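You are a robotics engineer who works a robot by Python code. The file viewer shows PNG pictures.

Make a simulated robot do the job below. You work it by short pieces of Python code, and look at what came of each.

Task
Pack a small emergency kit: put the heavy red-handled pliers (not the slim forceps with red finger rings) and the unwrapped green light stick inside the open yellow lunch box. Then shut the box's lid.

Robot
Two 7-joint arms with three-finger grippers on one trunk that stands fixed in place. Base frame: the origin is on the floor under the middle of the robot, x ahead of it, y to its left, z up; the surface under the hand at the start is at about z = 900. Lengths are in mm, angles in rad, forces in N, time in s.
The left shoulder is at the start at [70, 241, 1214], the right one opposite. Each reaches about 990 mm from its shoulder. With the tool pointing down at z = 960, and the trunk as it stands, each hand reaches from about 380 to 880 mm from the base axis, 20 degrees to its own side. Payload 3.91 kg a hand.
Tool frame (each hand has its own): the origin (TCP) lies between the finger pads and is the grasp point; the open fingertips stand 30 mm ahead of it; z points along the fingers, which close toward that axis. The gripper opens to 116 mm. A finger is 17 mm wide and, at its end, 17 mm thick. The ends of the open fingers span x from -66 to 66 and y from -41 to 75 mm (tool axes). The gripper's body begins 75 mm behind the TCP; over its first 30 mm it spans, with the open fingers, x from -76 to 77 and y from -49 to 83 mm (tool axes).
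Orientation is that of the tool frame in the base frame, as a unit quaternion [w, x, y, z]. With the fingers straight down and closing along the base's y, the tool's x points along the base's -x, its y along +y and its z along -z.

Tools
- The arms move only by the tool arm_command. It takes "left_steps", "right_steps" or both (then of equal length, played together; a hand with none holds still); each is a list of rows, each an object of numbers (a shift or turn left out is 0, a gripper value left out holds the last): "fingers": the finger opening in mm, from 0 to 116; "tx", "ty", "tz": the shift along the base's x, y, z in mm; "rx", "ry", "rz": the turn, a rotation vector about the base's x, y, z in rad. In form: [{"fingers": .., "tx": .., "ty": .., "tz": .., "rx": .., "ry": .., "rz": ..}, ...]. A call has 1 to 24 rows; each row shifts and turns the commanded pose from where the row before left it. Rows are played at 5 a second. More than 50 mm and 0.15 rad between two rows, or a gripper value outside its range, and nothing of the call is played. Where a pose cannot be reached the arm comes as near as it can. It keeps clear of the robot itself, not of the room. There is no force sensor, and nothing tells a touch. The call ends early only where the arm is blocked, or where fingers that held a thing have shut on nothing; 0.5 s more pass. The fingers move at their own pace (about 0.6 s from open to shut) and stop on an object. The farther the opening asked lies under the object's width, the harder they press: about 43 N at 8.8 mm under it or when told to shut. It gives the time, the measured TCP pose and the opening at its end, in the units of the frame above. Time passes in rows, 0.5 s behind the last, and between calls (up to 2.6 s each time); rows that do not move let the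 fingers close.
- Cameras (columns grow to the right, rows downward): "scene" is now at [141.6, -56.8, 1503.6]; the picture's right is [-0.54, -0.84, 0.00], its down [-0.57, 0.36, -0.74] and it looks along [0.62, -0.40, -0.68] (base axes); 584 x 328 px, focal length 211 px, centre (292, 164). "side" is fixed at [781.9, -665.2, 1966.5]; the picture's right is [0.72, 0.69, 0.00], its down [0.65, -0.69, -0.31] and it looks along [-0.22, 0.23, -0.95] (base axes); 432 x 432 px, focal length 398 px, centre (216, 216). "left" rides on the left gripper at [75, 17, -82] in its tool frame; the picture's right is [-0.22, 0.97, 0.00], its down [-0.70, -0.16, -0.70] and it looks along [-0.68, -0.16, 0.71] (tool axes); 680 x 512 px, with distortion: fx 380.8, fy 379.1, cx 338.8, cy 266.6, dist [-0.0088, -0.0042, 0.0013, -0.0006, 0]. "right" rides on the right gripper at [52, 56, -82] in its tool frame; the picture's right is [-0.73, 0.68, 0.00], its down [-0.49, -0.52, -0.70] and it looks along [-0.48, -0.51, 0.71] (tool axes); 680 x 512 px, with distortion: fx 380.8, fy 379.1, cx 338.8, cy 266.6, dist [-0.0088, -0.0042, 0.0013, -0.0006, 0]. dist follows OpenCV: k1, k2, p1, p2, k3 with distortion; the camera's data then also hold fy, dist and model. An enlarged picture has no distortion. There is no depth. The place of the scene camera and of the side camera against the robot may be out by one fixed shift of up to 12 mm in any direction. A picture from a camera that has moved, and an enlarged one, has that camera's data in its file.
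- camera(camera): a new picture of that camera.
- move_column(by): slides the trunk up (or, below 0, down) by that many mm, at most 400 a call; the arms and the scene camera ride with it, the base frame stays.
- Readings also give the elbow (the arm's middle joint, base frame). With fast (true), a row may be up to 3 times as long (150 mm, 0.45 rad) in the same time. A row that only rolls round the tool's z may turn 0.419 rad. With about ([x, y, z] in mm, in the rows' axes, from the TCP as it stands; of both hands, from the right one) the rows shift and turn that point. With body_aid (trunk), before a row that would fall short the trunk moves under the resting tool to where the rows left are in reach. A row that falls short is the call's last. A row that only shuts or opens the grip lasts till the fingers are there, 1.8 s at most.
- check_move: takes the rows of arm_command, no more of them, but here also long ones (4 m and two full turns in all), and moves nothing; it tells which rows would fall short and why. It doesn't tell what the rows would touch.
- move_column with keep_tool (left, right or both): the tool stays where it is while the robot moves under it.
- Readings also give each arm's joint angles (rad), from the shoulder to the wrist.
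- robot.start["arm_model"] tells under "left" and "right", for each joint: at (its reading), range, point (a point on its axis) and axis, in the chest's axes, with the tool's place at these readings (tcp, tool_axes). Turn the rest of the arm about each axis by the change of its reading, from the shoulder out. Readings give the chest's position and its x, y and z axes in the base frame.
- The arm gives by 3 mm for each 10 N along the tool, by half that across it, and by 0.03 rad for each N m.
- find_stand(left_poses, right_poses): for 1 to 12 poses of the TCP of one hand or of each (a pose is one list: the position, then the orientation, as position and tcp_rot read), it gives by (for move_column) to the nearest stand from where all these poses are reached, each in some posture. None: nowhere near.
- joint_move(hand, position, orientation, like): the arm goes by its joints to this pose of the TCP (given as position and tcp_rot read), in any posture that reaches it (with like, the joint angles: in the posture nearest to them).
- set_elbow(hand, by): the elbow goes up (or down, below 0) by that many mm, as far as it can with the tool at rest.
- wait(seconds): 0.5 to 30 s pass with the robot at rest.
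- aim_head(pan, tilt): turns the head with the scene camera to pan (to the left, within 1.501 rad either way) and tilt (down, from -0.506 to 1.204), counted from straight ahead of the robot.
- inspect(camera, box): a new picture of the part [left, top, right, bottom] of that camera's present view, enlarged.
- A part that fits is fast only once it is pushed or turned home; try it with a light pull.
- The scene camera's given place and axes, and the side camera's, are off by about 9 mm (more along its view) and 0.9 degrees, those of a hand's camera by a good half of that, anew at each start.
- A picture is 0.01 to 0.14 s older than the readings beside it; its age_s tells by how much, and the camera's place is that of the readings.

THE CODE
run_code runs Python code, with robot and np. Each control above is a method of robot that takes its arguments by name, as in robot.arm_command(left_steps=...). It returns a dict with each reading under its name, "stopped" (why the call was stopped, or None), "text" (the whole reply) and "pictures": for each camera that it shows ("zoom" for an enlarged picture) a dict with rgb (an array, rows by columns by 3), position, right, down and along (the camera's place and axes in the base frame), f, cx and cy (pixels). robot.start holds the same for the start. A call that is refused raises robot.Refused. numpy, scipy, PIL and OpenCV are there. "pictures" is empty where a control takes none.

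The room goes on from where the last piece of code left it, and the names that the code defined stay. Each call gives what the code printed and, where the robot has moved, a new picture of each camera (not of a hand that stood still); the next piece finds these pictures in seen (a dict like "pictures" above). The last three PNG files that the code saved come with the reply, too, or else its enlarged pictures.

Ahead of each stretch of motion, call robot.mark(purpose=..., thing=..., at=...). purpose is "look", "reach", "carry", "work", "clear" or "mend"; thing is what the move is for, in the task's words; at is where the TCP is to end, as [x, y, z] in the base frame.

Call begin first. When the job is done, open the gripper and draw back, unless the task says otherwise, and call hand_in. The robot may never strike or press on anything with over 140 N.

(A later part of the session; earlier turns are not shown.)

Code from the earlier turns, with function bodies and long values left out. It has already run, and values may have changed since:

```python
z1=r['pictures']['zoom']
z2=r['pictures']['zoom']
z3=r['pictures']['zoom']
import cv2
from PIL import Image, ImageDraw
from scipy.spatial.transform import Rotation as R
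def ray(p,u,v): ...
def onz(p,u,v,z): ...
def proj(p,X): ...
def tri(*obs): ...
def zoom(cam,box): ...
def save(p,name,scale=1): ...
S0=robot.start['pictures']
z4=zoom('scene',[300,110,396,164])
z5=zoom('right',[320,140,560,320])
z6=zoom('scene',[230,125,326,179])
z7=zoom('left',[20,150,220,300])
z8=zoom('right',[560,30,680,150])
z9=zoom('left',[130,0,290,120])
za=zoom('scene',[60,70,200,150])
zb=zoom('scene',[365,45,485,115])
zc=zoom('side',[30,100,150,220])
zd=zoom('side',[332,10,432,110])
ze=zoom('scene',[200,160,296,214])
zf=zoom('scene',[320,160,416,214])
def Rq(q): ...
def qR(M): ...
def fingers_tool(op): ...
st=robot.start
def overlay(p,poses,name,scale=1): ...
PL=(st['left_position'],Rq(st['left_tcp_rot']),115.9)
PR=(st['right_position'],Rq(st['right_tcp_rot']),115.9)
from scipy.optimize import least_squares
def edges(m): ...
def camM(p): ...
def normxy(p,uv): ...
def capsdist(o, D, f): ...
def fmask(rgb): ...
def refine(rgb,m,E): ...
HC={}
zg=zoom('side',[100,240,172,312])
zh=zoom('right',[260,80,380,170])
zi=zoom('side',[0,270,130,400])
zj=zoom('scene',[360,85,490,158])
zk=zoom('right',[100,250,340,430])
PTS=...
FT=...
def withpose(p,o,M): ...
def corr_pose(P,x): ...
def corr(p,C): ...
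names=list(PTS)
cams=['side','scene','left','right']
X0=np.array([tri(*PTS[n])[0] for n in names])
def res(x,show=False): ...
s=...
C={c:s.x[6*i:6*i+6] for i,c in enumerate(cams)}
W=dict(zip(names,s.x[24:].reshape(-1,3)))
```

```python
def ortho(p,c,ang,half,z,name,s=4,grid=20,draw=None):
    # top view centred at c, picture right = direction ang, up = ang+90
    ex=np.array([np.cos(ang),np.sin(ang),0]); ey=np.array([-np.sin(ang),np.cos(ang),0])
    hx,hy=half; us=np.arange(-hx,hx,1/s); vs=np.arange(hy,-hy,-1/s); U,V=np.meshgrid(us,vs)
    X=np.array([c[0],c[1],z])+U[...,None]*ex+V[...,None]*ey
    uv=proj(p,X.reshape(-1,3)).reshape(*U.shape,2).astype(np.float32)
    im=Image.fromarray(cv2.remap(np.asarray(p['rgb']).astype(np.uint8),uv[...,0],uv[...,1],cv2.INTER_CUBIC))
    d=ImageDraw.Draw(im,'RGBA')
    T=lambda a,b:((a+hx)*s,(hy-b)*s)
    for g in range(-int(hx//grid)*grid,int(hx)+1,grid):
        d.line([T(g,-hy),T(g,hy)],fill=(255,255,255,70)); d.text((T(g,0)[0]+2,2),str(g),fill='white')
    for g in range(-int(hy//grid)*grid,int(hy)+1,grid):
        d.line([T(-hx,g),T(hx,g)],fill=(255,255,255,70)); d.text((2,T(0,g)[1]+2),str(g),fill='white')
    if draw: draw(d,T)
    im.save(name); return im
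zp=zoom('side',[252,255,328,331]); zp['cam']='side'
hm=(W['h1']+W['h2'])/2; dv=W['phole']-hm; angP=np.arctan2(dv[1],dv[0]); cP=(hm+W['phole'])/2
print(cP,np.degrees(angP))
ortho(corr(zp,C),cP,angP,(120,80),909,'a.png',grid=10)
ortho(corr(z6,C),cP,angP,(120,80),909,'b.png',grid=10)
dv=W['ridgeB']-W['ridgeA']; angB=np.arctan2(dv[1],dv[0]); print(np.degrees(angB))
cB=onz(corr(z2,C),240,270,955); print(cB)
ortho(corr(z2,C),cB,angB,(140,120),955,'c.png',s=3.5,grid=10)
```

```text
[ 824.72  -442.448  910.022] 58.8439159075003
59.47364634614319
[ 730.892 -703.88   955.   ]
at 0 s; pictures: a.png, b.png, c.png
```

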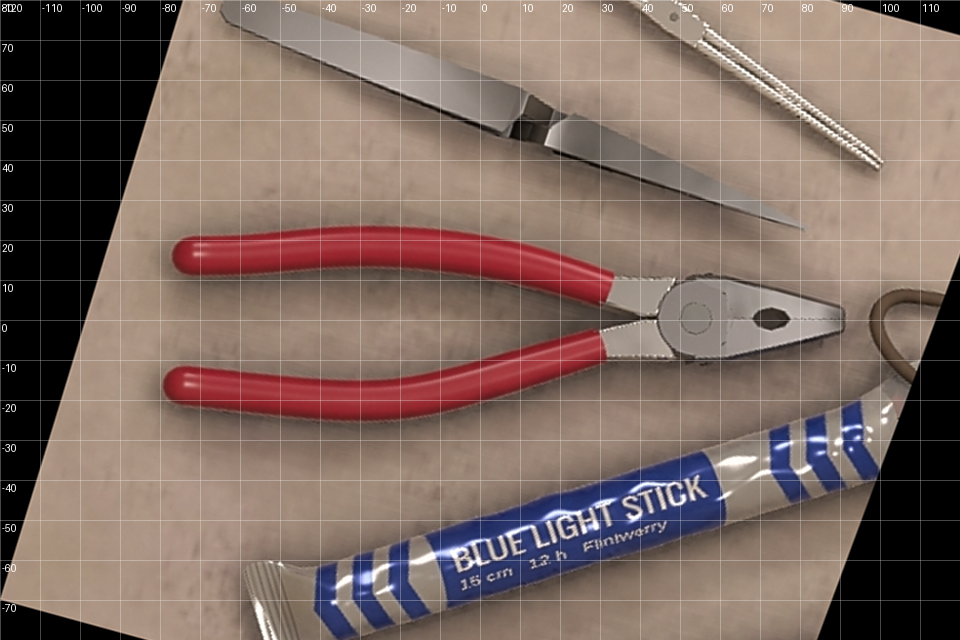

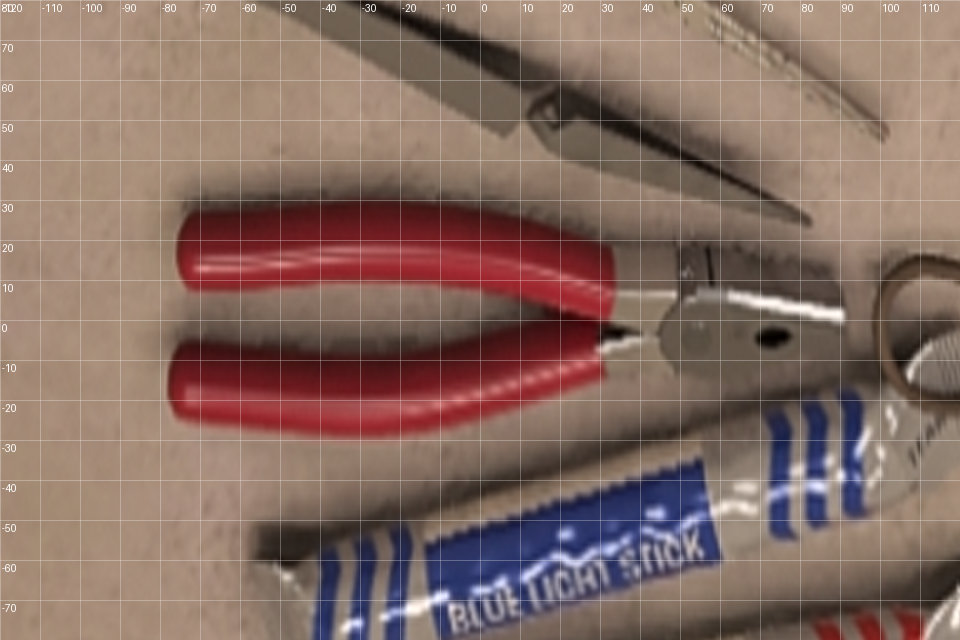

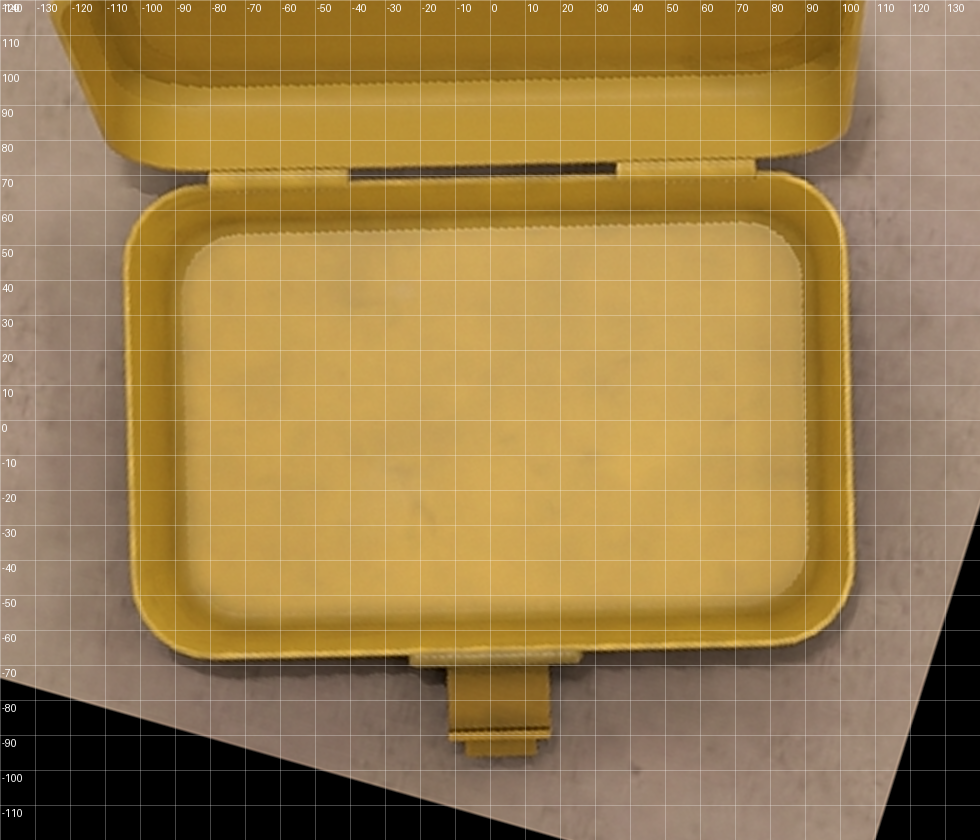

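```python
zl=zoom('side',[175,345,235,405]); zl['cam']='side'; save(zl,'a.png',2)
cz2,cz4,cz5,cz6=[corr(z,C) for z in (z2,z4,z5,z6)]
print(tri((cz2,236,376),(cz5,288,401)),tri((cz2,298,355),(cz5,369,384)))
print(tri((cz2,257,402),(cz5,305,405)),tri((cz2,295,390),(cz5,353,395)))
def rrect(a,b,r,n=12):
    P=[]
    for cx,cy,t0 in ((a-r,b-r,0),(-a+r,b-r,90),(-a+r,-b+r,180),(a-r,-b+r,270)):
        for t in np.radians(np.linspace(t0,t0+90,n)): P.append([cx+r*np.cos(t),cy+r*np.sin(t)])
    P.append(P[0]); return np.array(P)
def sd_rr(p,a,b,r):
    q=np.abs(p)-[a-r,b-r]; return np.linalg.norm(np.maximum(q,0))+min(max(q),0)-r
# outer rim points
ex=np.array([np.cos(angB),np.sin(angB),0]); ey=np.array([-np.sin(angB),np.cos(angB),0])
def fromortho(u,v): 
    X=cB+ex*(u/3.5-140)+ey*(120-v/3.5); return tuple(proj(cz2,X)[0])
rim=[(cz2,*fromortho(*k)) for k in [(124,280),(128,430),(132,580),(153,637),(220,660),(380,657),(620,651),(770,647),(832,623),(855,560),(852,400),(848,250),(826,194),(480,178),(146,209)]]
rim+=[(cz5,*k) for k in [(143,397),(157,416),(185,421),(250,407),(400,376),(470,359),(500,344),(515,318)]]
rim+=[(cz4,*k) for k in [(96,130),(101,118),(125,112),(104,165),(112,195)]]
def res(x):
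    cx,cy,z,an,a,b,r=x; e1=np.array([np.cos(an),np.sin(an)]); e2=np.array([-np.sin(an),np.cos(an)]); o=[]
    for p,u,v in rim:
        X=onz(p,u,v,z)[:2]-[cx,cy]; o.append(sd_rr(np.array([X@e1,X@e2]),a,b,r))
    return o
s=least_squares(res,[cB[0],cB[1],955,angB,103,68,22]); print(s.x,np.degrees(s.x[3]),np.round(s.fun,1))
BX=s.x.copy()
```

```text
(array([ 779.711, -758.778,  942.917]), [0.2, 0.2]) (array([ 802.521, -717.436,  943.242]), [0.2, 0.2])
(array([ 803.422, -761.764,  928.976]), [0.1, 0.1]) (array([ 818.008, -736.657,  928.614]), [0.1, 0.1])
[ 729.18  -703.55   943.527    1.063  104.828   68.926   23.787] 60.905993468205665 [-0.1 -0.2 -0.2  0.5 -0.2  0.1  0.1 -0.  -0.1 -0.4 -0.1 -0.2  0.3 -0.3
  0.1 -0.3  0.4  0.2 -0.4  0.4 -1.3 -1.6  0.4 -0.1  0.3  1.5  0.7  0.5]
at 0 s; pictures: a.png
```

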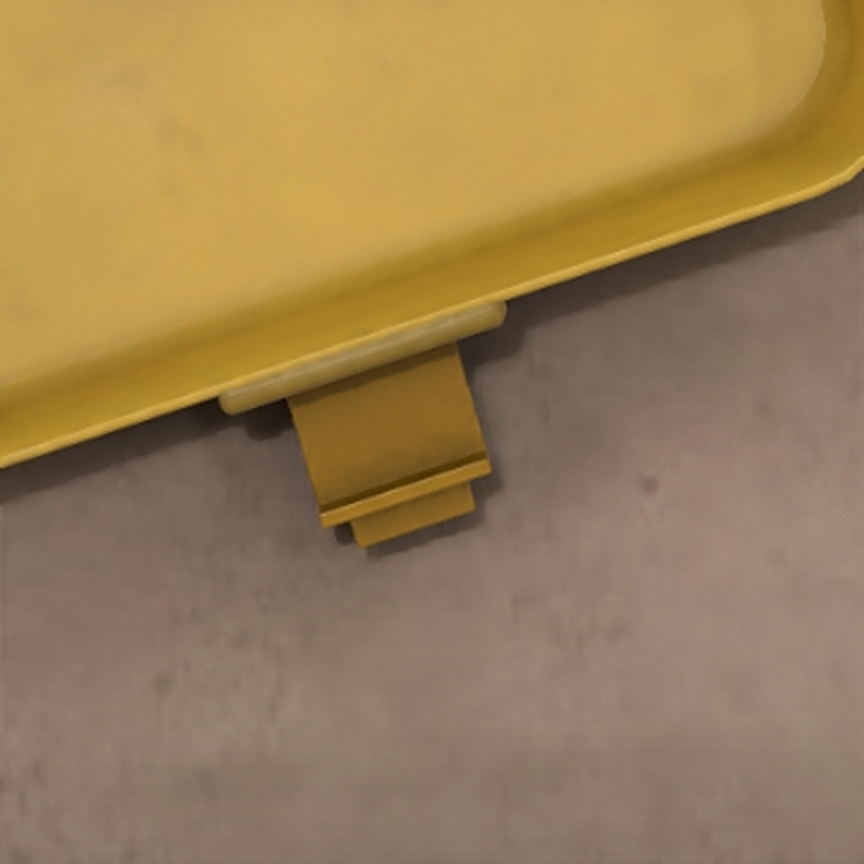

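```python
def ovl(p,curves,name,scale=1.5):
    im=Image.fromarray(np.asarray(p['rgb']).astype(np.uint8)); im=im.resize((int(im.width*scale),int(im.height*scale)),Image.LANCZOS); d=ImageDraw.Draw(im)
    for cv_,col,*lab in curves:
        cv_=np.atleast_2d(cv_); 
        if np.min((cv_-p['position'])@p['along'])<10: continue
        uv=(proj(p,cv_)+0.5)*scale-0.5
        if len(uv)>1: d.line([tuple(x) for x in uv],fill=col)
        else: d.ellipse([uv[0,0]-2,uv[0,1]-2,uv[0,0]+2,uv[0,1]+2],fill=col)
        if lab: d.text(tuple(uv[0]),lab[0],fill=col)
    im.save(name)
def sideview(p,P,name,s=3):
    # picture warped to the plane through the tool axis that faces the camera
    o=np.array(P[0]); zt=P[1][:,2]; v=o-p['position']; e=np.cross(zt,v); e/=np.linalg.norm(e)
    us=np.arange(-160,160,1/s); vs=np.arange(330,-40,-1/s); U,V=np.meshgrid(us,vs)
    X=o+U[...,None]*e-V[...,None]*zt
    uv=proj(p,X.reshape(-1,3)).reshape(*U.shape,2).astype(np.float32)
    im=Image.fromarray(cv2.remap(np.asarray(p['rgb']).astype(np.uint8),uv[...,0],uv[...,1],cv2.INTER_CUBIC)); d=ImageDraw.Draw(im,'RGBA')
    T=lambda a,b:((a+160)*s,(330-b)*s)
    for g in range(-160,161,20): d.line([T(g,-40),T(g,330)],fill=(0,255,255,90)); d.text((T(g,0)[0]+2,2),str(g),fill='cyan')
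    for g in range(-40,331,20): d.line([T(-160,g),T(160,g)],fill=(0,255,255,90)); d.text((2,T(0,g)[1]+2),str(g),fill='cyan')
    im.save(name); print('right in tool axes',P[1].T@e)
zm=zoom('scene',[0,0,260,146]); zm['cam']='scene'; sideview(corr(zm,C),PL,'a.png')
zn=zoom('scene',[330,0,540,118]); zn['cam']='scene'; sideview(corr(zn,C),PR,'b.png')
zo=zoom('side',[0,0,220,220]); zo['cam']='side'; save(zo,'c.png',2)
```

```text
right in tool axes [-0.101 -0.995 -0.   ]
right in tool axes [ 0.883 -0.469  0.   ]
at 0 s; pictures: a.png, b.png, c.png
```

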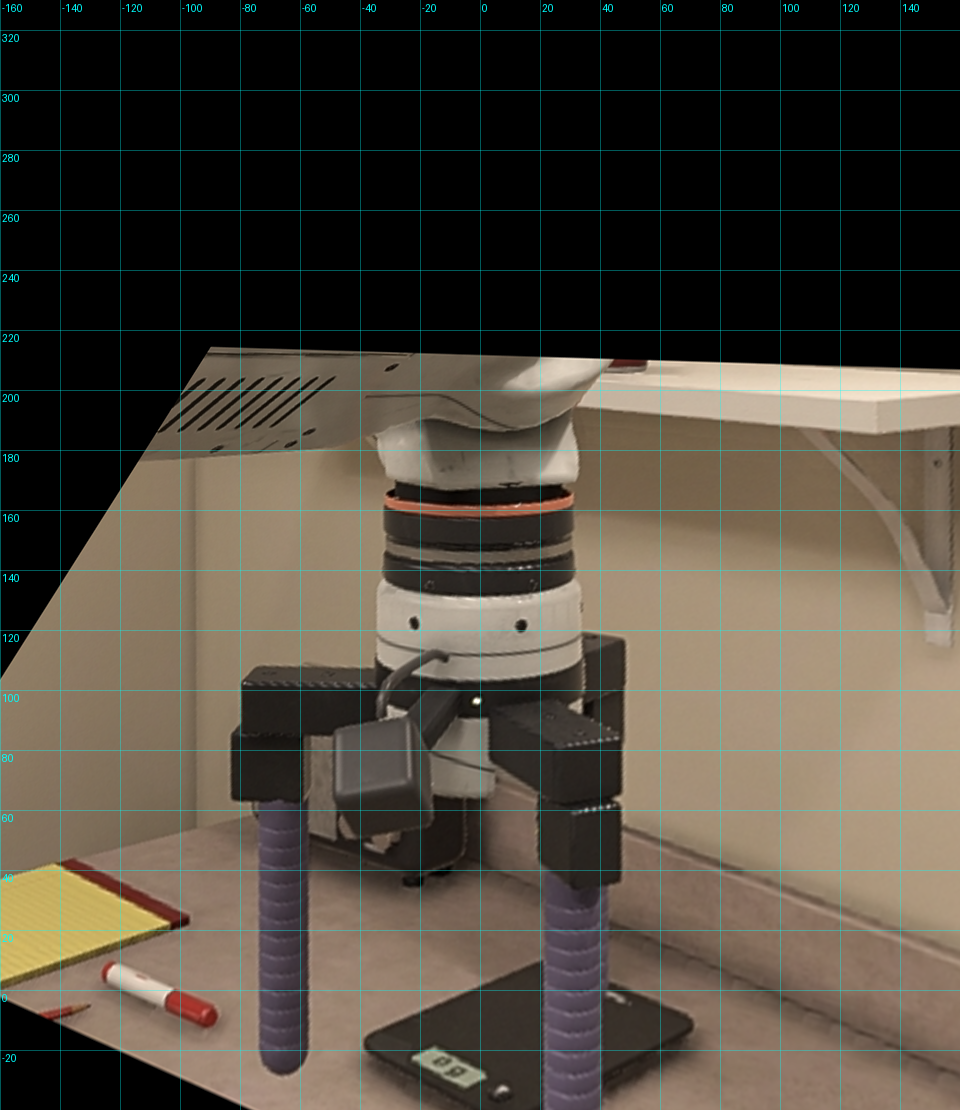

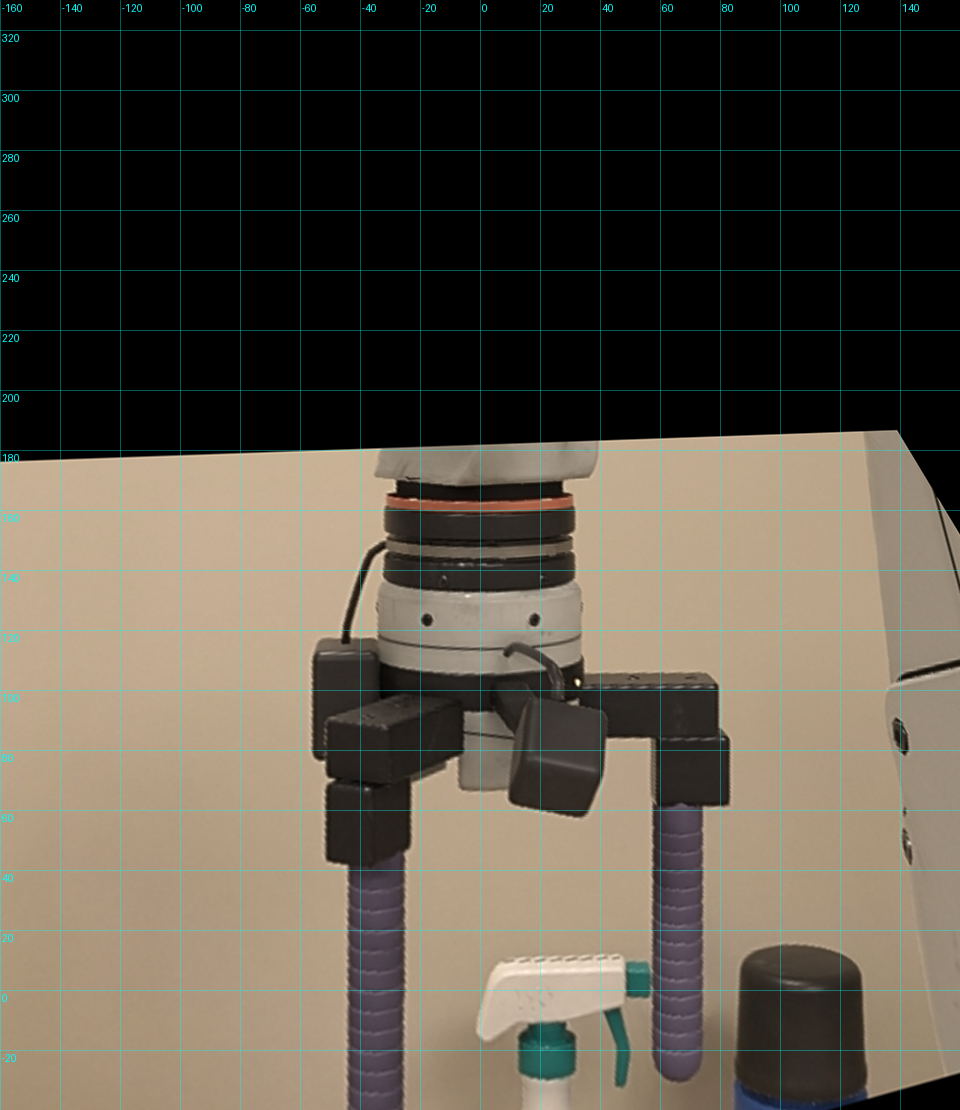

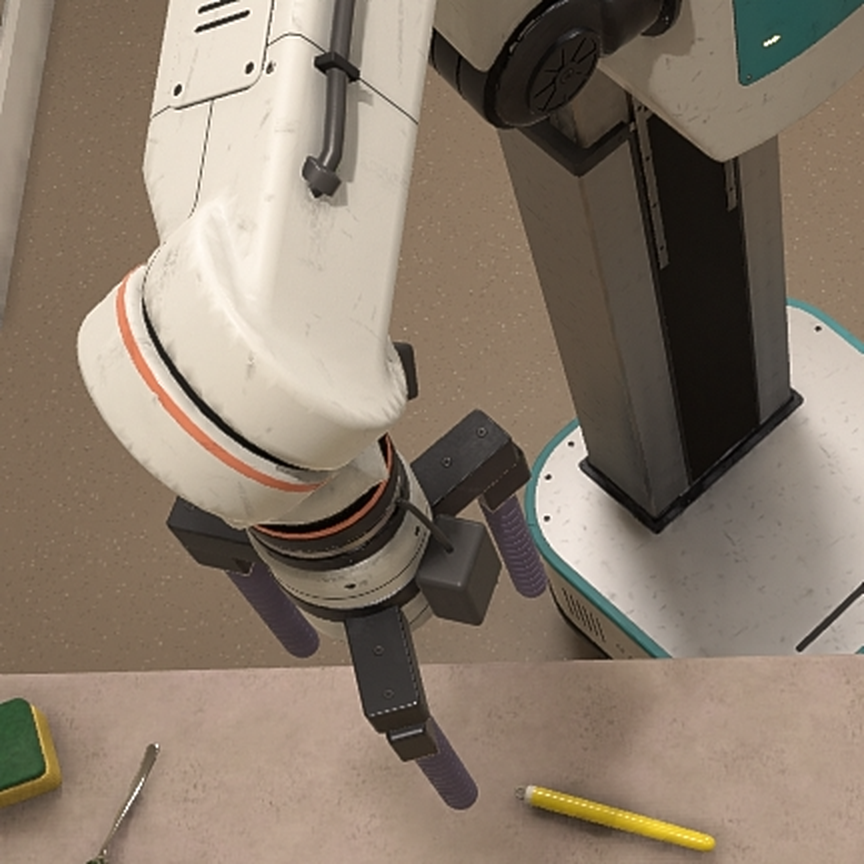

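```python
bc=np.array([BX[0],BX[1],0]); bu=np.array([np.cos(BX[3]),np.sin(BX[3]),0]); bv=np.array([-np.sin(BX[3]),np.cos(BX[3]),0]); ez=np.array([0,0,1.])
def B(u,v,z): return bc+u*bu+v*bv+z*ez
def toB(X): X=np.array(X)-bc; return np.stack([X@bu,X@bv,X@ez],-1)
HV,HZ=71.5,943.5
def lidpt(u,s,h,th):  # s from the hinge along the lid, h above its rim plane
    return B(u,HV-s*np.cos(th)+h*np.sin(th),HZ+s*np.sin(th)+h*np.cos(th))
def boxcurves(th,H=27):
    rr=rrect(104.8,68.9,23.8)
    return [(np.array([B(a,b,943.5) for a,b in rr]),'red'),(np.array([lidpt(a,HV-b,0,th) for a,b in rr]),'blue'),(np.array([lidpt(a,HV-b,H,th) for a,b in rr]),'cyan')]
print(toB(W['ridgeA']),toB(W['ridgeB']))
for p,n in ((cz2,'a.png'),(cz4,'b.png'),(cz5,'c.png')): ovl(p,boxcurves(np.radians(104),24),n)
def tool(yawx,lean=0,leandir=None):
    # tool x at azimuth yawx (deg), fingers down, tips swung toward azimuth leandir (default: the tool's +y) by lean deg
    a=np.radians(yawx); x=np.array([np.cos(a),np.sin(a),0]); z=-ez; y=np.cross(z,x); M=np.stack([x,y,z],1)
    d=y if leandir is None else np.array([np.cos(np.radians(leandir)),np.sin(np.radians(leandir)),0])
    return R.from_rotvec(np.cross(z,d)*np.radians(lean)).as_matrix()@M
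def rows_from(poses,P0,M0,fing=None):
    rows=[]; p=np.array(P0,float); M=M0
    for i,(q,N) in enumerate(poses):
        d=np.array(q)-p; rv=R.from_matrix(N@M.T).as_rotvec()
        r=dict(tx=float(d[0]),ty=float(d[1]),tz=float(d[2]),rx=float(rv[0]),ry=float(rv[1]),rz=float(rv[2]))
        if fing is not None and fing[i] is not None: r['fingers']=float(fing[i])
        rows.append(r); p=np.array(q); M=N
    return rows
def slerp(A,Bm,t): return R.from_rotvec(R.from_matrix(Bm@A.T).as_rotvec()*t).as_matrix()@A
def bez(P,t):
    P=[np.array(p,float) for p in P]
    while len(P)>1: P=[a*(1-t)+b*t for a,b in zip(P,P[1:])]
    return P[0]
def prof(n,a=3,b=4):
    w=np.array([min(1,(i+1)/(a+.5),(n-i)/(b+.5)) for i in range(n)]); return np.cumsum(w)/w.sum()
def along(pts,fr):
    pts=np.array(pts); s=np.r_[0,np.cumsum(np.linalg.norm(np.diff(pts,axis=0),axis=1))]
    return np.stack([np.interp(np.array(fr)*s[-1],s,pts[:,k]) for k in range(3)],1)
def stats(rows): return (round(max(np.linalg.norm([r.get(k,0) for k in('tx','ty','tz')]) for r in rows),1),round(max(np.linalg.norm([r.get(k,0) for k in('rx','ry','rz')]) for r in rows),3),len(rows))
pu=np.array([np.cos(angP),np.sin(angP),0]); pv=np.array([-np.sin(angP),np.cos(angP),0]); pc=np.array([cP[0],cP[1],0])
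G=pc-7.7*pu+22.3*pv+931.5*ez; print(G)
SH=np.array([70.8,-241.1,1214])
for lean in (0,1,2,3,4,6):
    M=tool(np.degrees(angP)-7,lean)
    r=robot.check_move(right_steps=rows_from([(np.array([680,-430,1200]),slerp(PR[1],M,.7)),(G+[0,0,70],M),(G,M)],PR[0],PR[1]))
    print(lean,np.linalg.norm(G-225*M[:,2]-SH).round(1),r['text'])
```

```text
[ -33.612  113.679 1082.359] [  34.876  111.966 1081.184]
[ 801.653 -437.499  931.5  ]
0 759.0 every row is in reach
1 755.4 every row is in reach
2 751.8 every row is in reach
3 748.2 every row is in reach
4 744.6 every row is in reach
6 737.6 every row is in reach
at 0 s; pictures: scene, side, a.png, b.png, c.png
```

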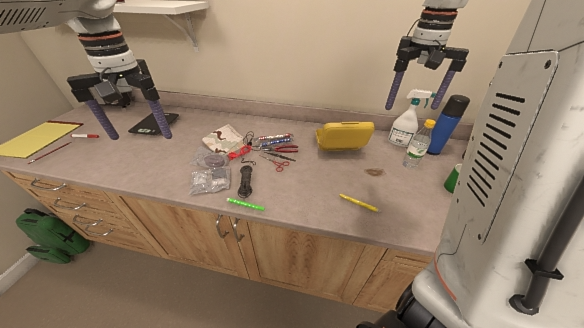

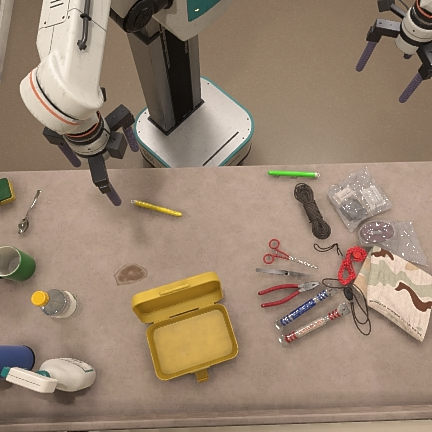

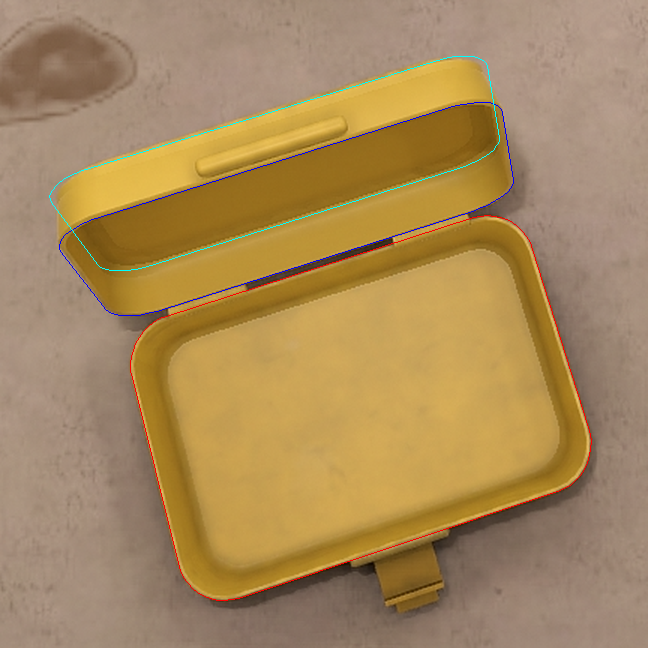

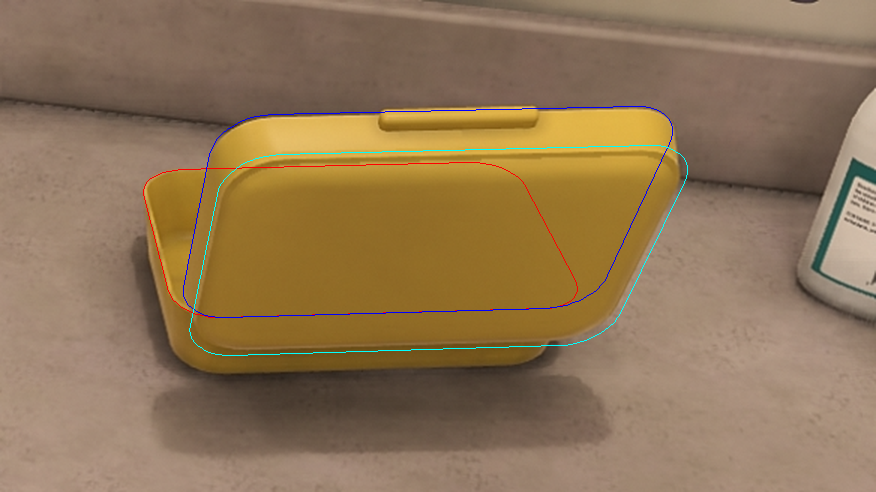

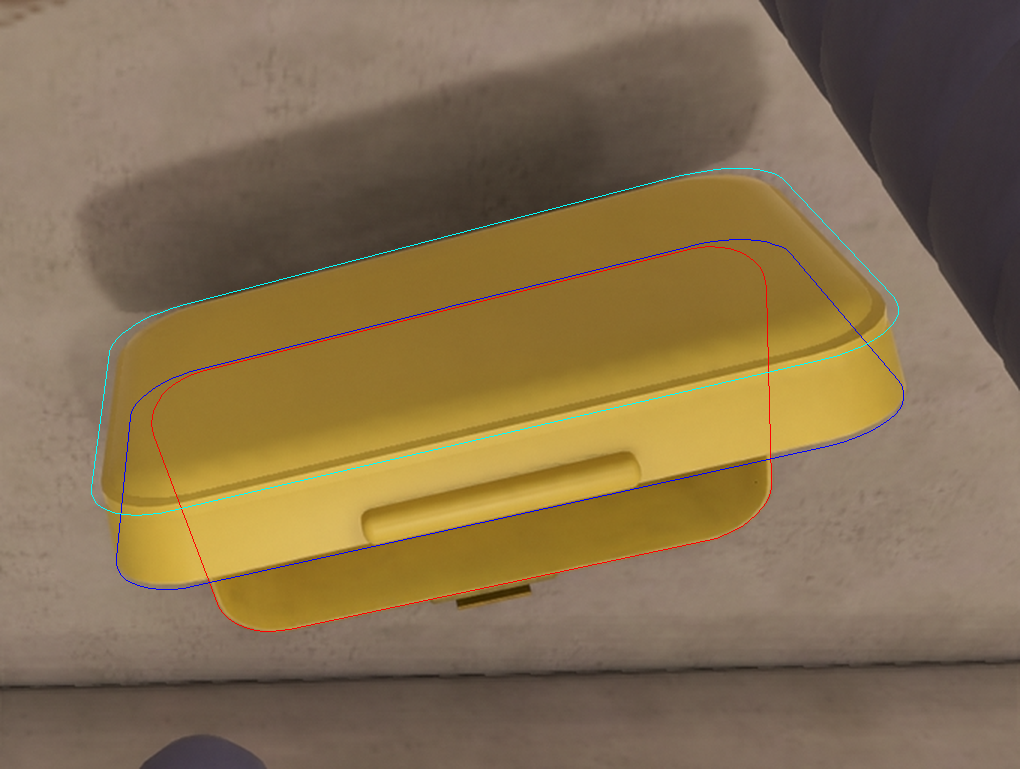

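```python
MG=tool(np.degrees(angP)-7,1.5)
pre=G+[0,0,55]
n=17; fr=prof(n,2,3)
curve=[bez([PR[0],[560,-480,1260],[795,-425,1130],pre],t) for t in np.linspace(0,1,200)]
pts=along(curve,fr); rf=prof(n,1,2)
poses=[(p,slerp(PR[1],MG,t)) for p,t in zip(pts,rf)]
fing=[116-(116-28)*min(1,(i+1)/12) for i in range(n)]
rows=rows_from(poses,PR[0],PR[1],fing); print(stats(rows))
print(np.c_[toB(pts),[np.linalg.norm(p-225*M[:,2]-SH) for p,M in poses]].round(0))
c=robot.check_move(right_steps=rows); print(c['text'])
if c['text'].startswith('every row') and stats(rows)[0]<=50 and stats(rows)[1]<=0.15:
    robot.mark(purpose='reach',thing='heavy red-handled pliers',at=[float(x) for x in G])
    last=robot.arm_command(right_steps=rows); print(last['text']); CMD=poses[-1]
```

```text
(np.float64(37.0), np.float64(0.141), 17)
[[ -35.  330. 1295.  573.]
 [ -10.  316. 1288.  576.]
 [  20.  298. 1277.  582.]
 [  49.  278. 1264.  590.]
 [  77.  258. 1250.  601.]
 [ 103.  237. 1235.  613.]
 [ 129.  216. 1218.  627.]
 [ 153.  195. 1200.  642.]
 [ 176.  174. 1180.  658.]
 [ 197.  153. 1158.  675.]
 [ 217.  133. 1134.  692.]
 [ 235.  113. 1108.  708.]
 [ 250.   96. 1079.  724.]
 [ 261.   81. 1047.  738.]
 [ 267.   71. 1018.  747.]
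 [ 268.   67.  997.  750.]
 [ 268.   66.  987.  751.]]
every row is in reach
t: 4.6
left_position: [666.9, -3.6, 1270.5]
left_tcp_rot: [-0.001, 0.0, 1.0, 0.001]
left_grip_width: 115.9
left_joint angles: [2.478, -0.11, 0.55, 0.988, 0.33, -1.845, 1.101]
left_elbow: [317.9, 181.6, 1484.8]
right_position: [797.3, -435.5, 987.6]
right_tcp_rot: [0.013, 0.899, 0.438, 0.006]
right_grip_width: 27.6
right_joint angles: [1.815, 0.028, -0.785, 0.642, 1.232, -1.569, 2.227]
right_elbow: [433.1, -272.7, 1284.3]
right joints allow a turn about the tool's z of: [0.698, -5.236]
trunk travel left (down, up): [-751.0, 89.0]
chest position: [4.5, -1.0, 1214.2]
chest axes: [[1.0, 0.0, -0.005], [0.0, 1.0, 0.0009], [0.005, -0.0009, 1.0]]
head pan, tilt: [-0.565, 0.737]
at 5 s; pictures: scene, right, side
```

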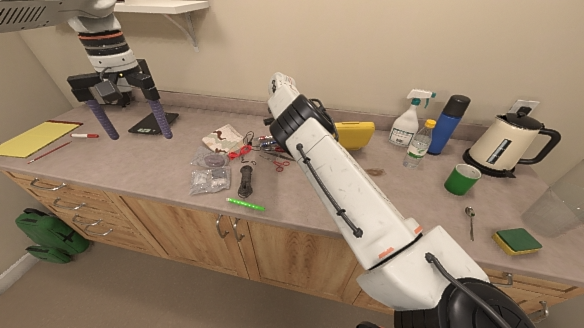

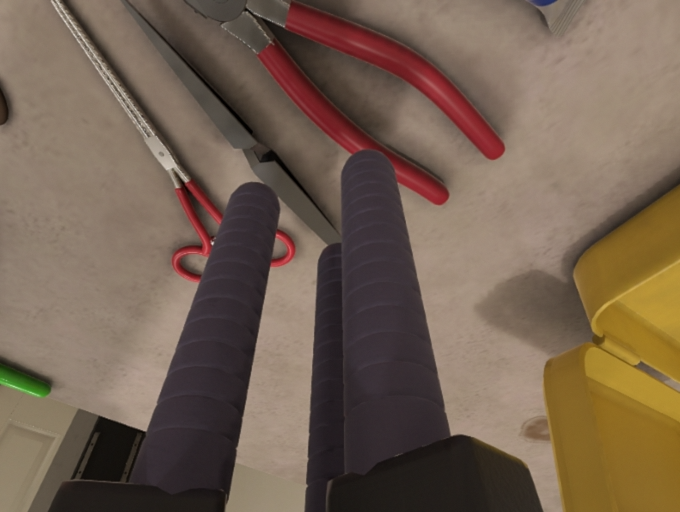

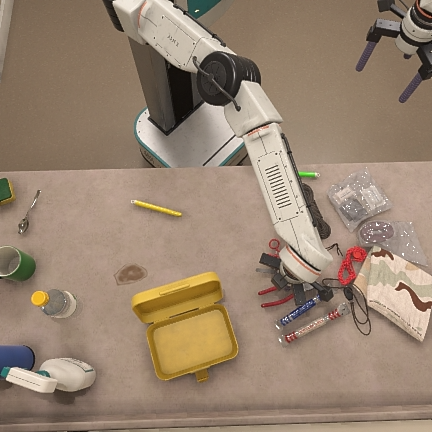

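```python
r=robot.camera(camera='right'); print(r['text']); print(r.keys())
def handpic(p,h='right',op=28):
    H=HC[h]; M=camM(p)@H['M0'].T; pos=p['position']-M@H['o0']
    p=dict(p); p['cam']=h; p['pose']=(pos,M,op); return corr(p,{})
p1=handpic(r['pictures']['right'],op=27.6); print(p1['pose'][0],np.degrees(R.from_matrix(p1['pose'][1]@MG.T).as_rotvec()))
print(handpic(seen['right'])['pose'][0])
overlay(p1,[p1['pose']],'a.png',1.5)
def drawtips(Gp,M,op,c,eu,ev):
    def f(d,T):
        for ft in fingers_tool(op):
            X=Gp+M@ft-c; a,b=X@eu,X@ev; d.ellipse([*T(a-8.5,b+8.5),*T(a+8.5,b-8.5)],outline='yellow')
    return f
ortho(p1,cP,angP,(120,80),908,'b.png',grid=10,draw=drawtips(G,MG,27.6,pc,pu,pv))
ovl(p1,[(W[k],'lime',k) for k in W]+boxcurves(np.radians(104),24),'c.png')
print(tri((p1,162,153),(corr(z8,C),589,291),(corr(z7,C),268,109),(corr(z1,C),201,108)),W['fpiv'])
```

```text
taken
dict_keys(['stopped', 'text', 'taken', 'pictures'])
[ 797.641 -436.894  989.25 ] [ 0.051 -0.011 -0.008]
[ 797.641 -436.894  989.25 ]
(array([ 785.313, -360.771,  904.566]), [1.7, 0.5, 0.2, 1.1]) [ 785.288 -360.295  905.032]
at 5 s; pictures: a.png, b.png, c.png
```

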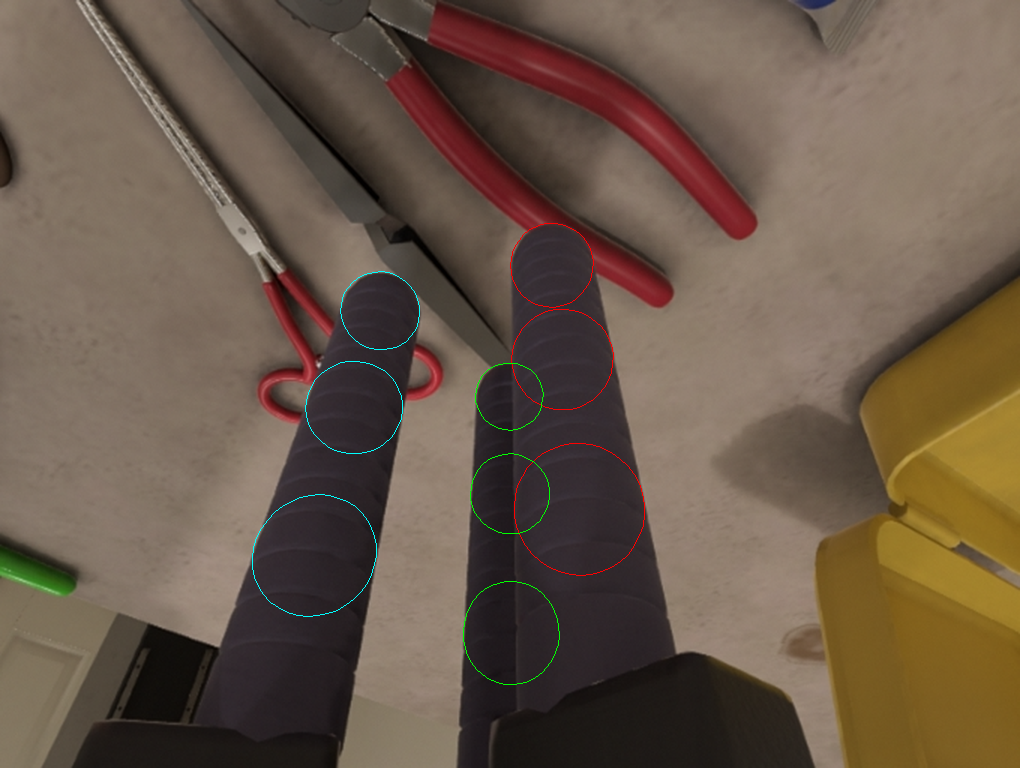

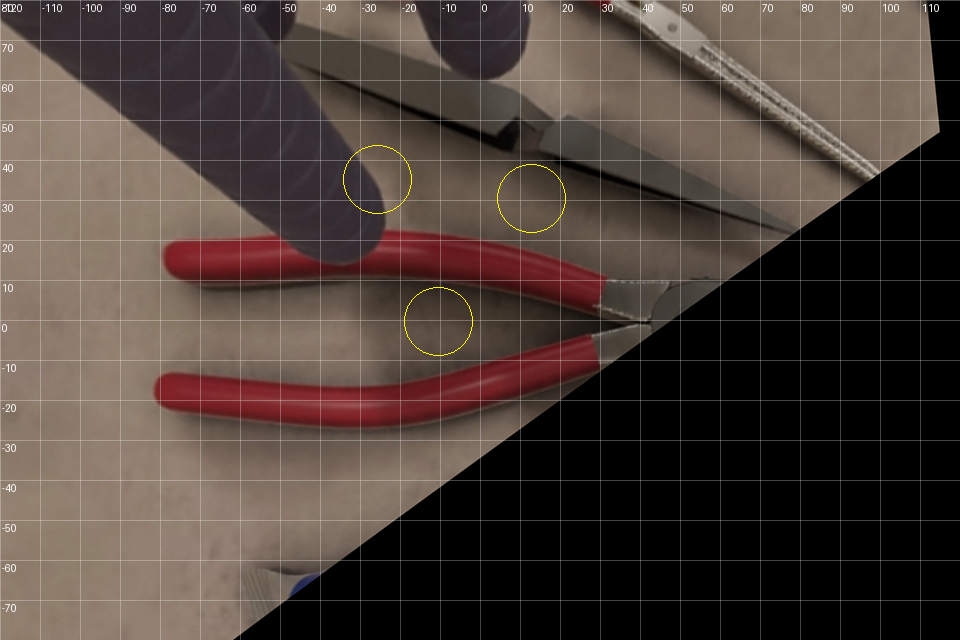

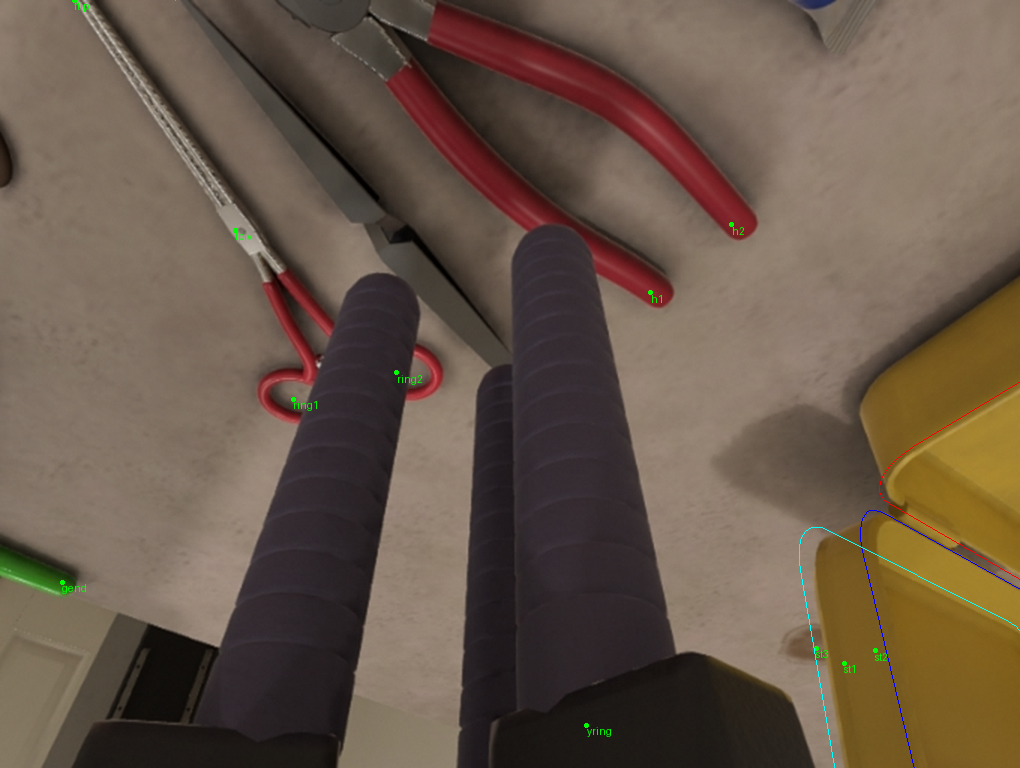

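```python
zq=handpic(zoom('right',[160,0,400,180]),op=27.6); save(zq,'a.png',1.5)
zr=corr(zp,C); 
im=Image.fromarray(np.asarray(zp['rgb']).astype(np.uint8)).crop((220,110,400,260)).resize((900,750),Image.BICUBIC); im.save('b.png')
im=Image.fromarray(np.asarray(z7['rgb']).astype(np.uint8)).crop((200,180,400,330)).resize((1000,750),Image.BICUBIC); im.save('c.png')
print(robot.check_move(right_steps=[{'tz':0}]))
```

```text
{'stopped': None, 'text': 'every row is in reach', 'every row is in reach': '', 'pictures': {}}
at 5 s; pictures: scene, side, a.png, b.png, c.png
```

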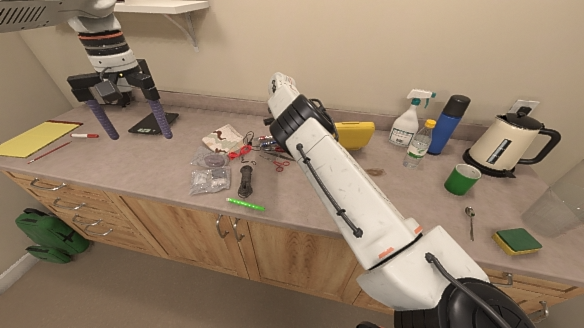

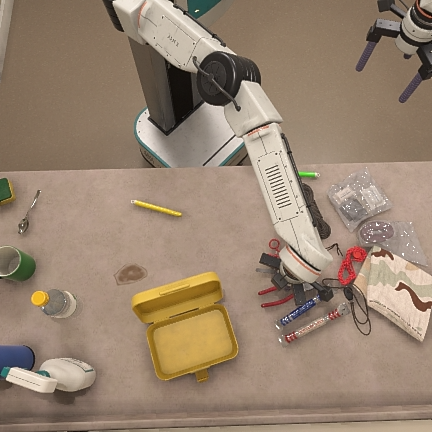

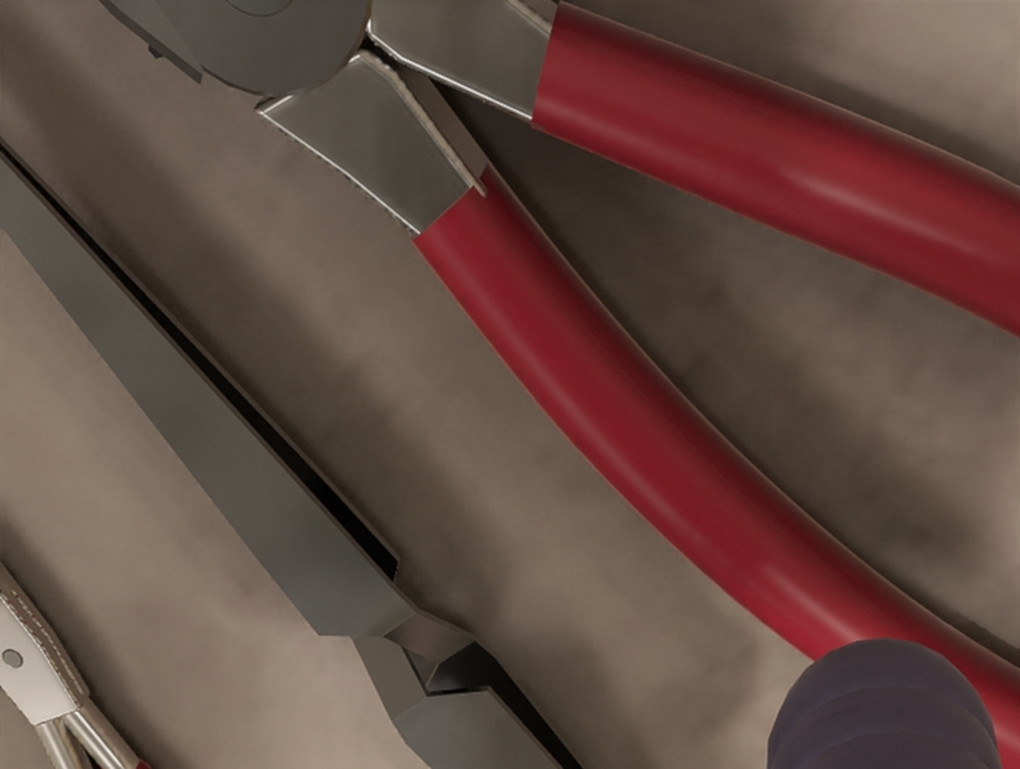

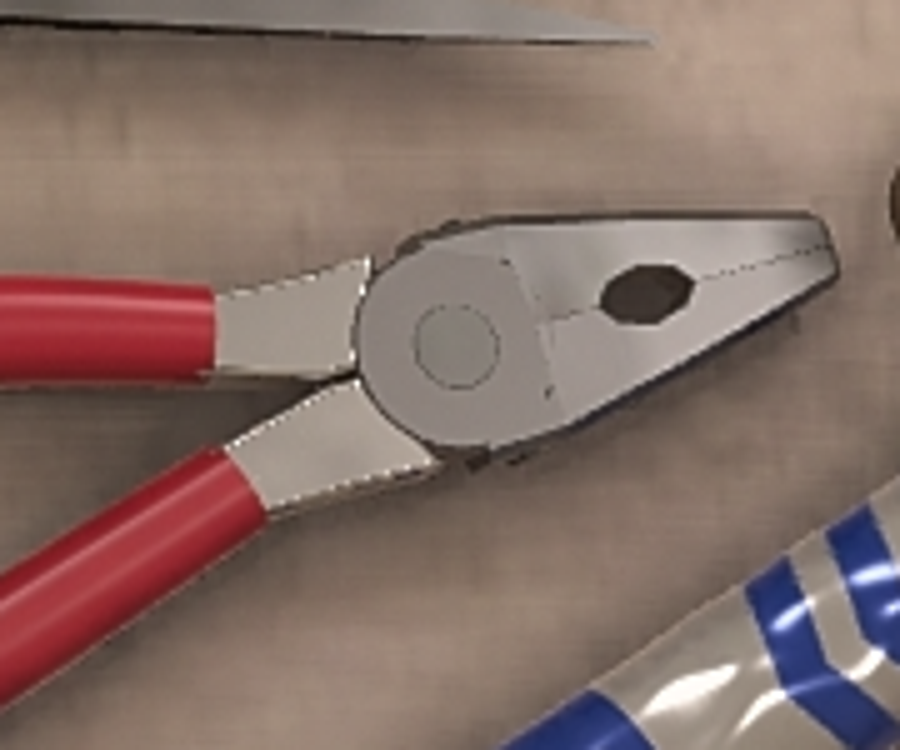

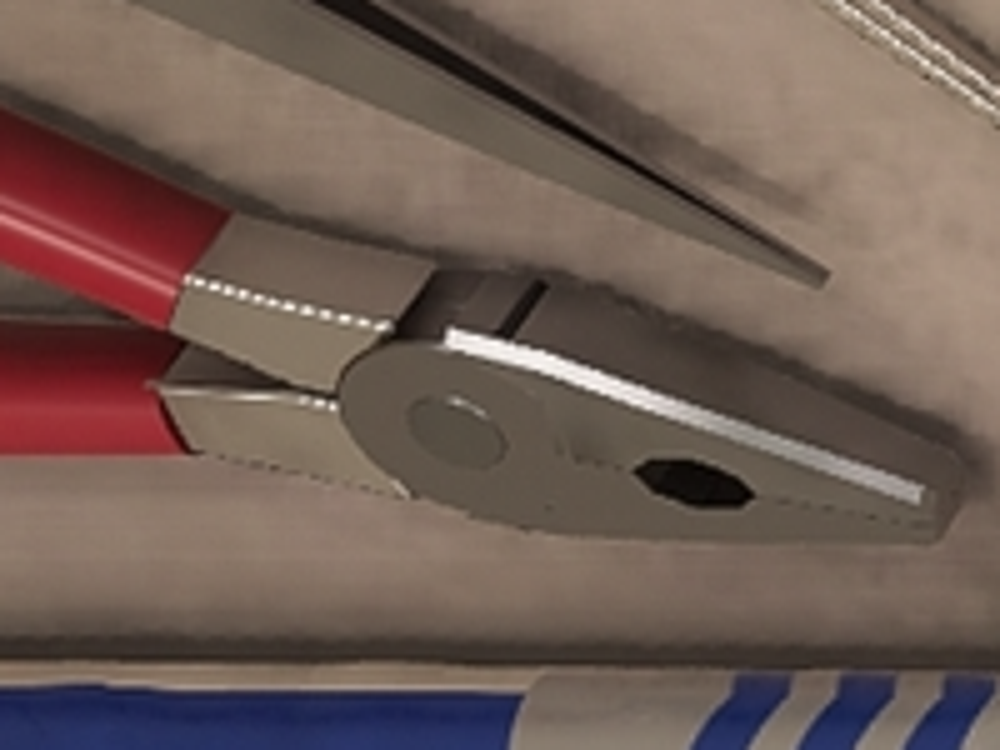

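```python
cz7=corr(z7,C)
n1=tri((zr,220+368/5-.4,110+260/5-.4),(cz7,200+394/5-.4,180+327/5-.4)); n2=tri((zr,220+358/5-.4,110+382/5-.4),(cz7,200+338/5-.4,180+405/5-.4)); n3=tri((zr,220+226/5-.4,110+448/5-.4),(cz7,200+158/5-.4,180+387/5-.4))
print(n1,n2,n3)
obs=[(zq,263/1.5,111/1.5,n1[0],.4),(zq,370/1.5,32/1.5,n2[0],.4),(zq,532/1.5,116/1.5,n3[0],.4),(zq,13/1.5,658/1.5,W['fpiv'],.4),(p1,657/1.5,291/1.5,W['h1'],.7),(p1,738/1.5,220/1.5,W['h2'],.7),(p1,295/1.5,395/1.5,W['ring1'],.7),(p1,405/1.5,372/1.5,W['ring2'],.7),(p1,57/1.5,581/1.5,W['gend'],2),(p1,781/1.5,641/1.5,onz(corr(zg,C),200,141,901),4)]
def pnp(obs,h='right'):
    def res(x):
        return np.concatenate([(proj(corr(p,{h:x}),X)[0]-[u,v])/p['f']*np.linalg.norm(X-p['position'])/sg for p,u,v,X,sg in obs]+[x[:3]/4,x[3:]/0.005])
    s=least_squares(res,np.zeros(6),x_scale=[1,1,1,.001,.001,.001]); print(s.x[:3],np.degrees(s.x[3:]),s.fun.round(1),np.sqrt(np.diag(np.linalg.inv(s.jac.T@s.jac)))[:3]); return s.x
x1=pnp(obs); true1=p1['pose'][0]+x1[:3]; print(true1,CMD[0],last['right_position'])
```

```text
(array([ 841.371, -395.667,  910.253]), [0.5, 0.5]) (array([ 847.633, -405.362,  910.729]), [0.2, 0.2]) (array([ 842.387, -418.744,  911.05 ]), [0.0, 0.0])
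[-0.124  2.906  0.419] [-0.488  0.171  0.118] [ 0.1 -1.2  0.1 -0.1 -0.3  1.  -0.5 -1.3 -0.3 -0.1 -0.1  1.3  1.9  1.8
 -1.7 -0.5  2.4  0.5 -0.7  2.  -0.   0.7  0.1 -1.7  0.6  0.4] [0.3   0.354 0.555]
[ 797.517 -433.988  989.669] [ 801.653 -437.499  986.5  ] [797.3, -435.5, 987.6]
at 5 s; pictures: none, as the robot has not moved
```

```python
AM=robot.start['arm_model']['right']
def fk(q,rd):
    Mx=np.eye(3); t=np.zeros(3); pts=[]; axs=[]
    for i in range(7):
        p=np.array(AM['point'][i]); a=np.array(AM['axis'][i]); a=a/np.linalg.norm(a)
        pts.append(Mx@p+t); axs.append(Mx@a)
        Ri=R.from_rotvec(a*(q[i]-AM['at'][i])).as_matrix(); t=t+Mx@(p-Ri@p); Mx=Mx@Ri
    Cc=np.array(rd['chest axes']).T; cp=np.array(rd['chest position'])
    return cp+Cc@(Mx@np.array(AM['tcp'])+t), Cc@Mx@np.array(AM['tool_axes']).T, [cp+Cc@p for p in pts],[Cc@a for a in axs], Mx@np.array(AM['tcp'])+t
for rd in (st,last):
    f=fk(rd['right_joint angles'],rd); print(f[0],rd['right_position'],f[4],np.linalg.norm(f[2][5]-f[2][1]),f[3][4])
print(fk(last['right_joint angles'],st)[0]-fk(st['right_joint angles'],st)[0],CMD[0]-PR[0])
q=list(last['right_joint angles'])
for e in (0.035,.1,.2,.3,.4,.5,.6,.7):
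    q[3]=e; f=fk(q,last); print(e,np.linalg.norm(f[2][5]-f[2][1]))
```

```text
[ 407.884 -578.868 1299.728] [411.8, -581.2, 1298.4] [ 402.364 -576.734   88.942] 569.3241854141762 [ 0.593 -0.781 -0.199]
[ 792.97  -433.573  992.675] [797.3, -435.5, 987.6] [ 789.556 -432.769 -217.188] 741.7917662873426 [ 0.867 -0.446 -0.221]
[ 386.09   144.425 -307.308] [ 389.853  143.701 -311.9  ]
0.035 761.0824868485746
0.1 762.362898278295
0.2 762.7613482606288
0.3 761.2545407785873
0.4 757.8462491737201
0.5 752.5450098440094
0.6 745.3641013941822
0.7 736.321512226193
at 5 s; pictures: none, as the robot has not moved
```

```python
d=G+[0,0,20]-np.array([797.4,-434.8,988.6])
rows=[dict(tx=float(d[0]*a),ty=float(d[1]*a),tz=float(d[2]*b)) for a,b in ((.5,.35),(.4,.4),(.1,.25))]
robot.mark(purpose='reach',thing='heavy red-handled pliers',at=[float(x) for x in G])
last=robot.arm_command(right_steps=rows); print(last['text']); print(G+[0,0,20])
p2=handpic(robot.camera(camera='right')['pictures']['right'],op=27.6); print(p2['pose'][0],np.degrees(R.from_matrix(p2['pose'][1]@MG.T).as_rotvec()))
ortho(p2,cP,angP,(120,80),908,'b.png',grid=10,draw=drawtips(p2['pose'][0],p2['pose'][1],27.6,pc,pu,pv))
```

```text
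t: 5.7
left_position: [667.0, -3.7, 1270.5]
left_tcp_rot: [-0.001, 0.0, 1.0, 0.001]
left_grip_width: 115.9
left_joint angles: [2.478, -0.11, 0.55, 0.99, 0.33, -1.845, 1.101]
left_elbow: [317.8, 183.7, 1488.7]
right_position: [802.9, -438.6, 949.3]
right_tcp_rot: [0.012, 0.899, 0.437, 0.005]
right_grip_width: 27.6
right_joint angles: [1.733, 0.065, -0.768, 0.555, 1.22, -1.545, 2.244]
right_elbow: [436.0, -286.9, 1252.1]
right joints allow a turn about the tool's z of: [0.698, -5.236]
trunk travel left (down, up): [-751.0, 89.0]
chest position: [4.7, -1.3, 1214.2]
chest axes: [[1.0, 0.0, -0.0052], [0.0, 1.0, 0.0011], [0.0052, -0.0011, 1.0]]
head pan, tilt: [-0.565, 0.737]
[ 801.653 -437.499  951.5  ]
[ 801.409 -440.922  951.143] [ 0.057  0.136 -0.132]
at 6 s; pictures: scene, right, side, b.png
```

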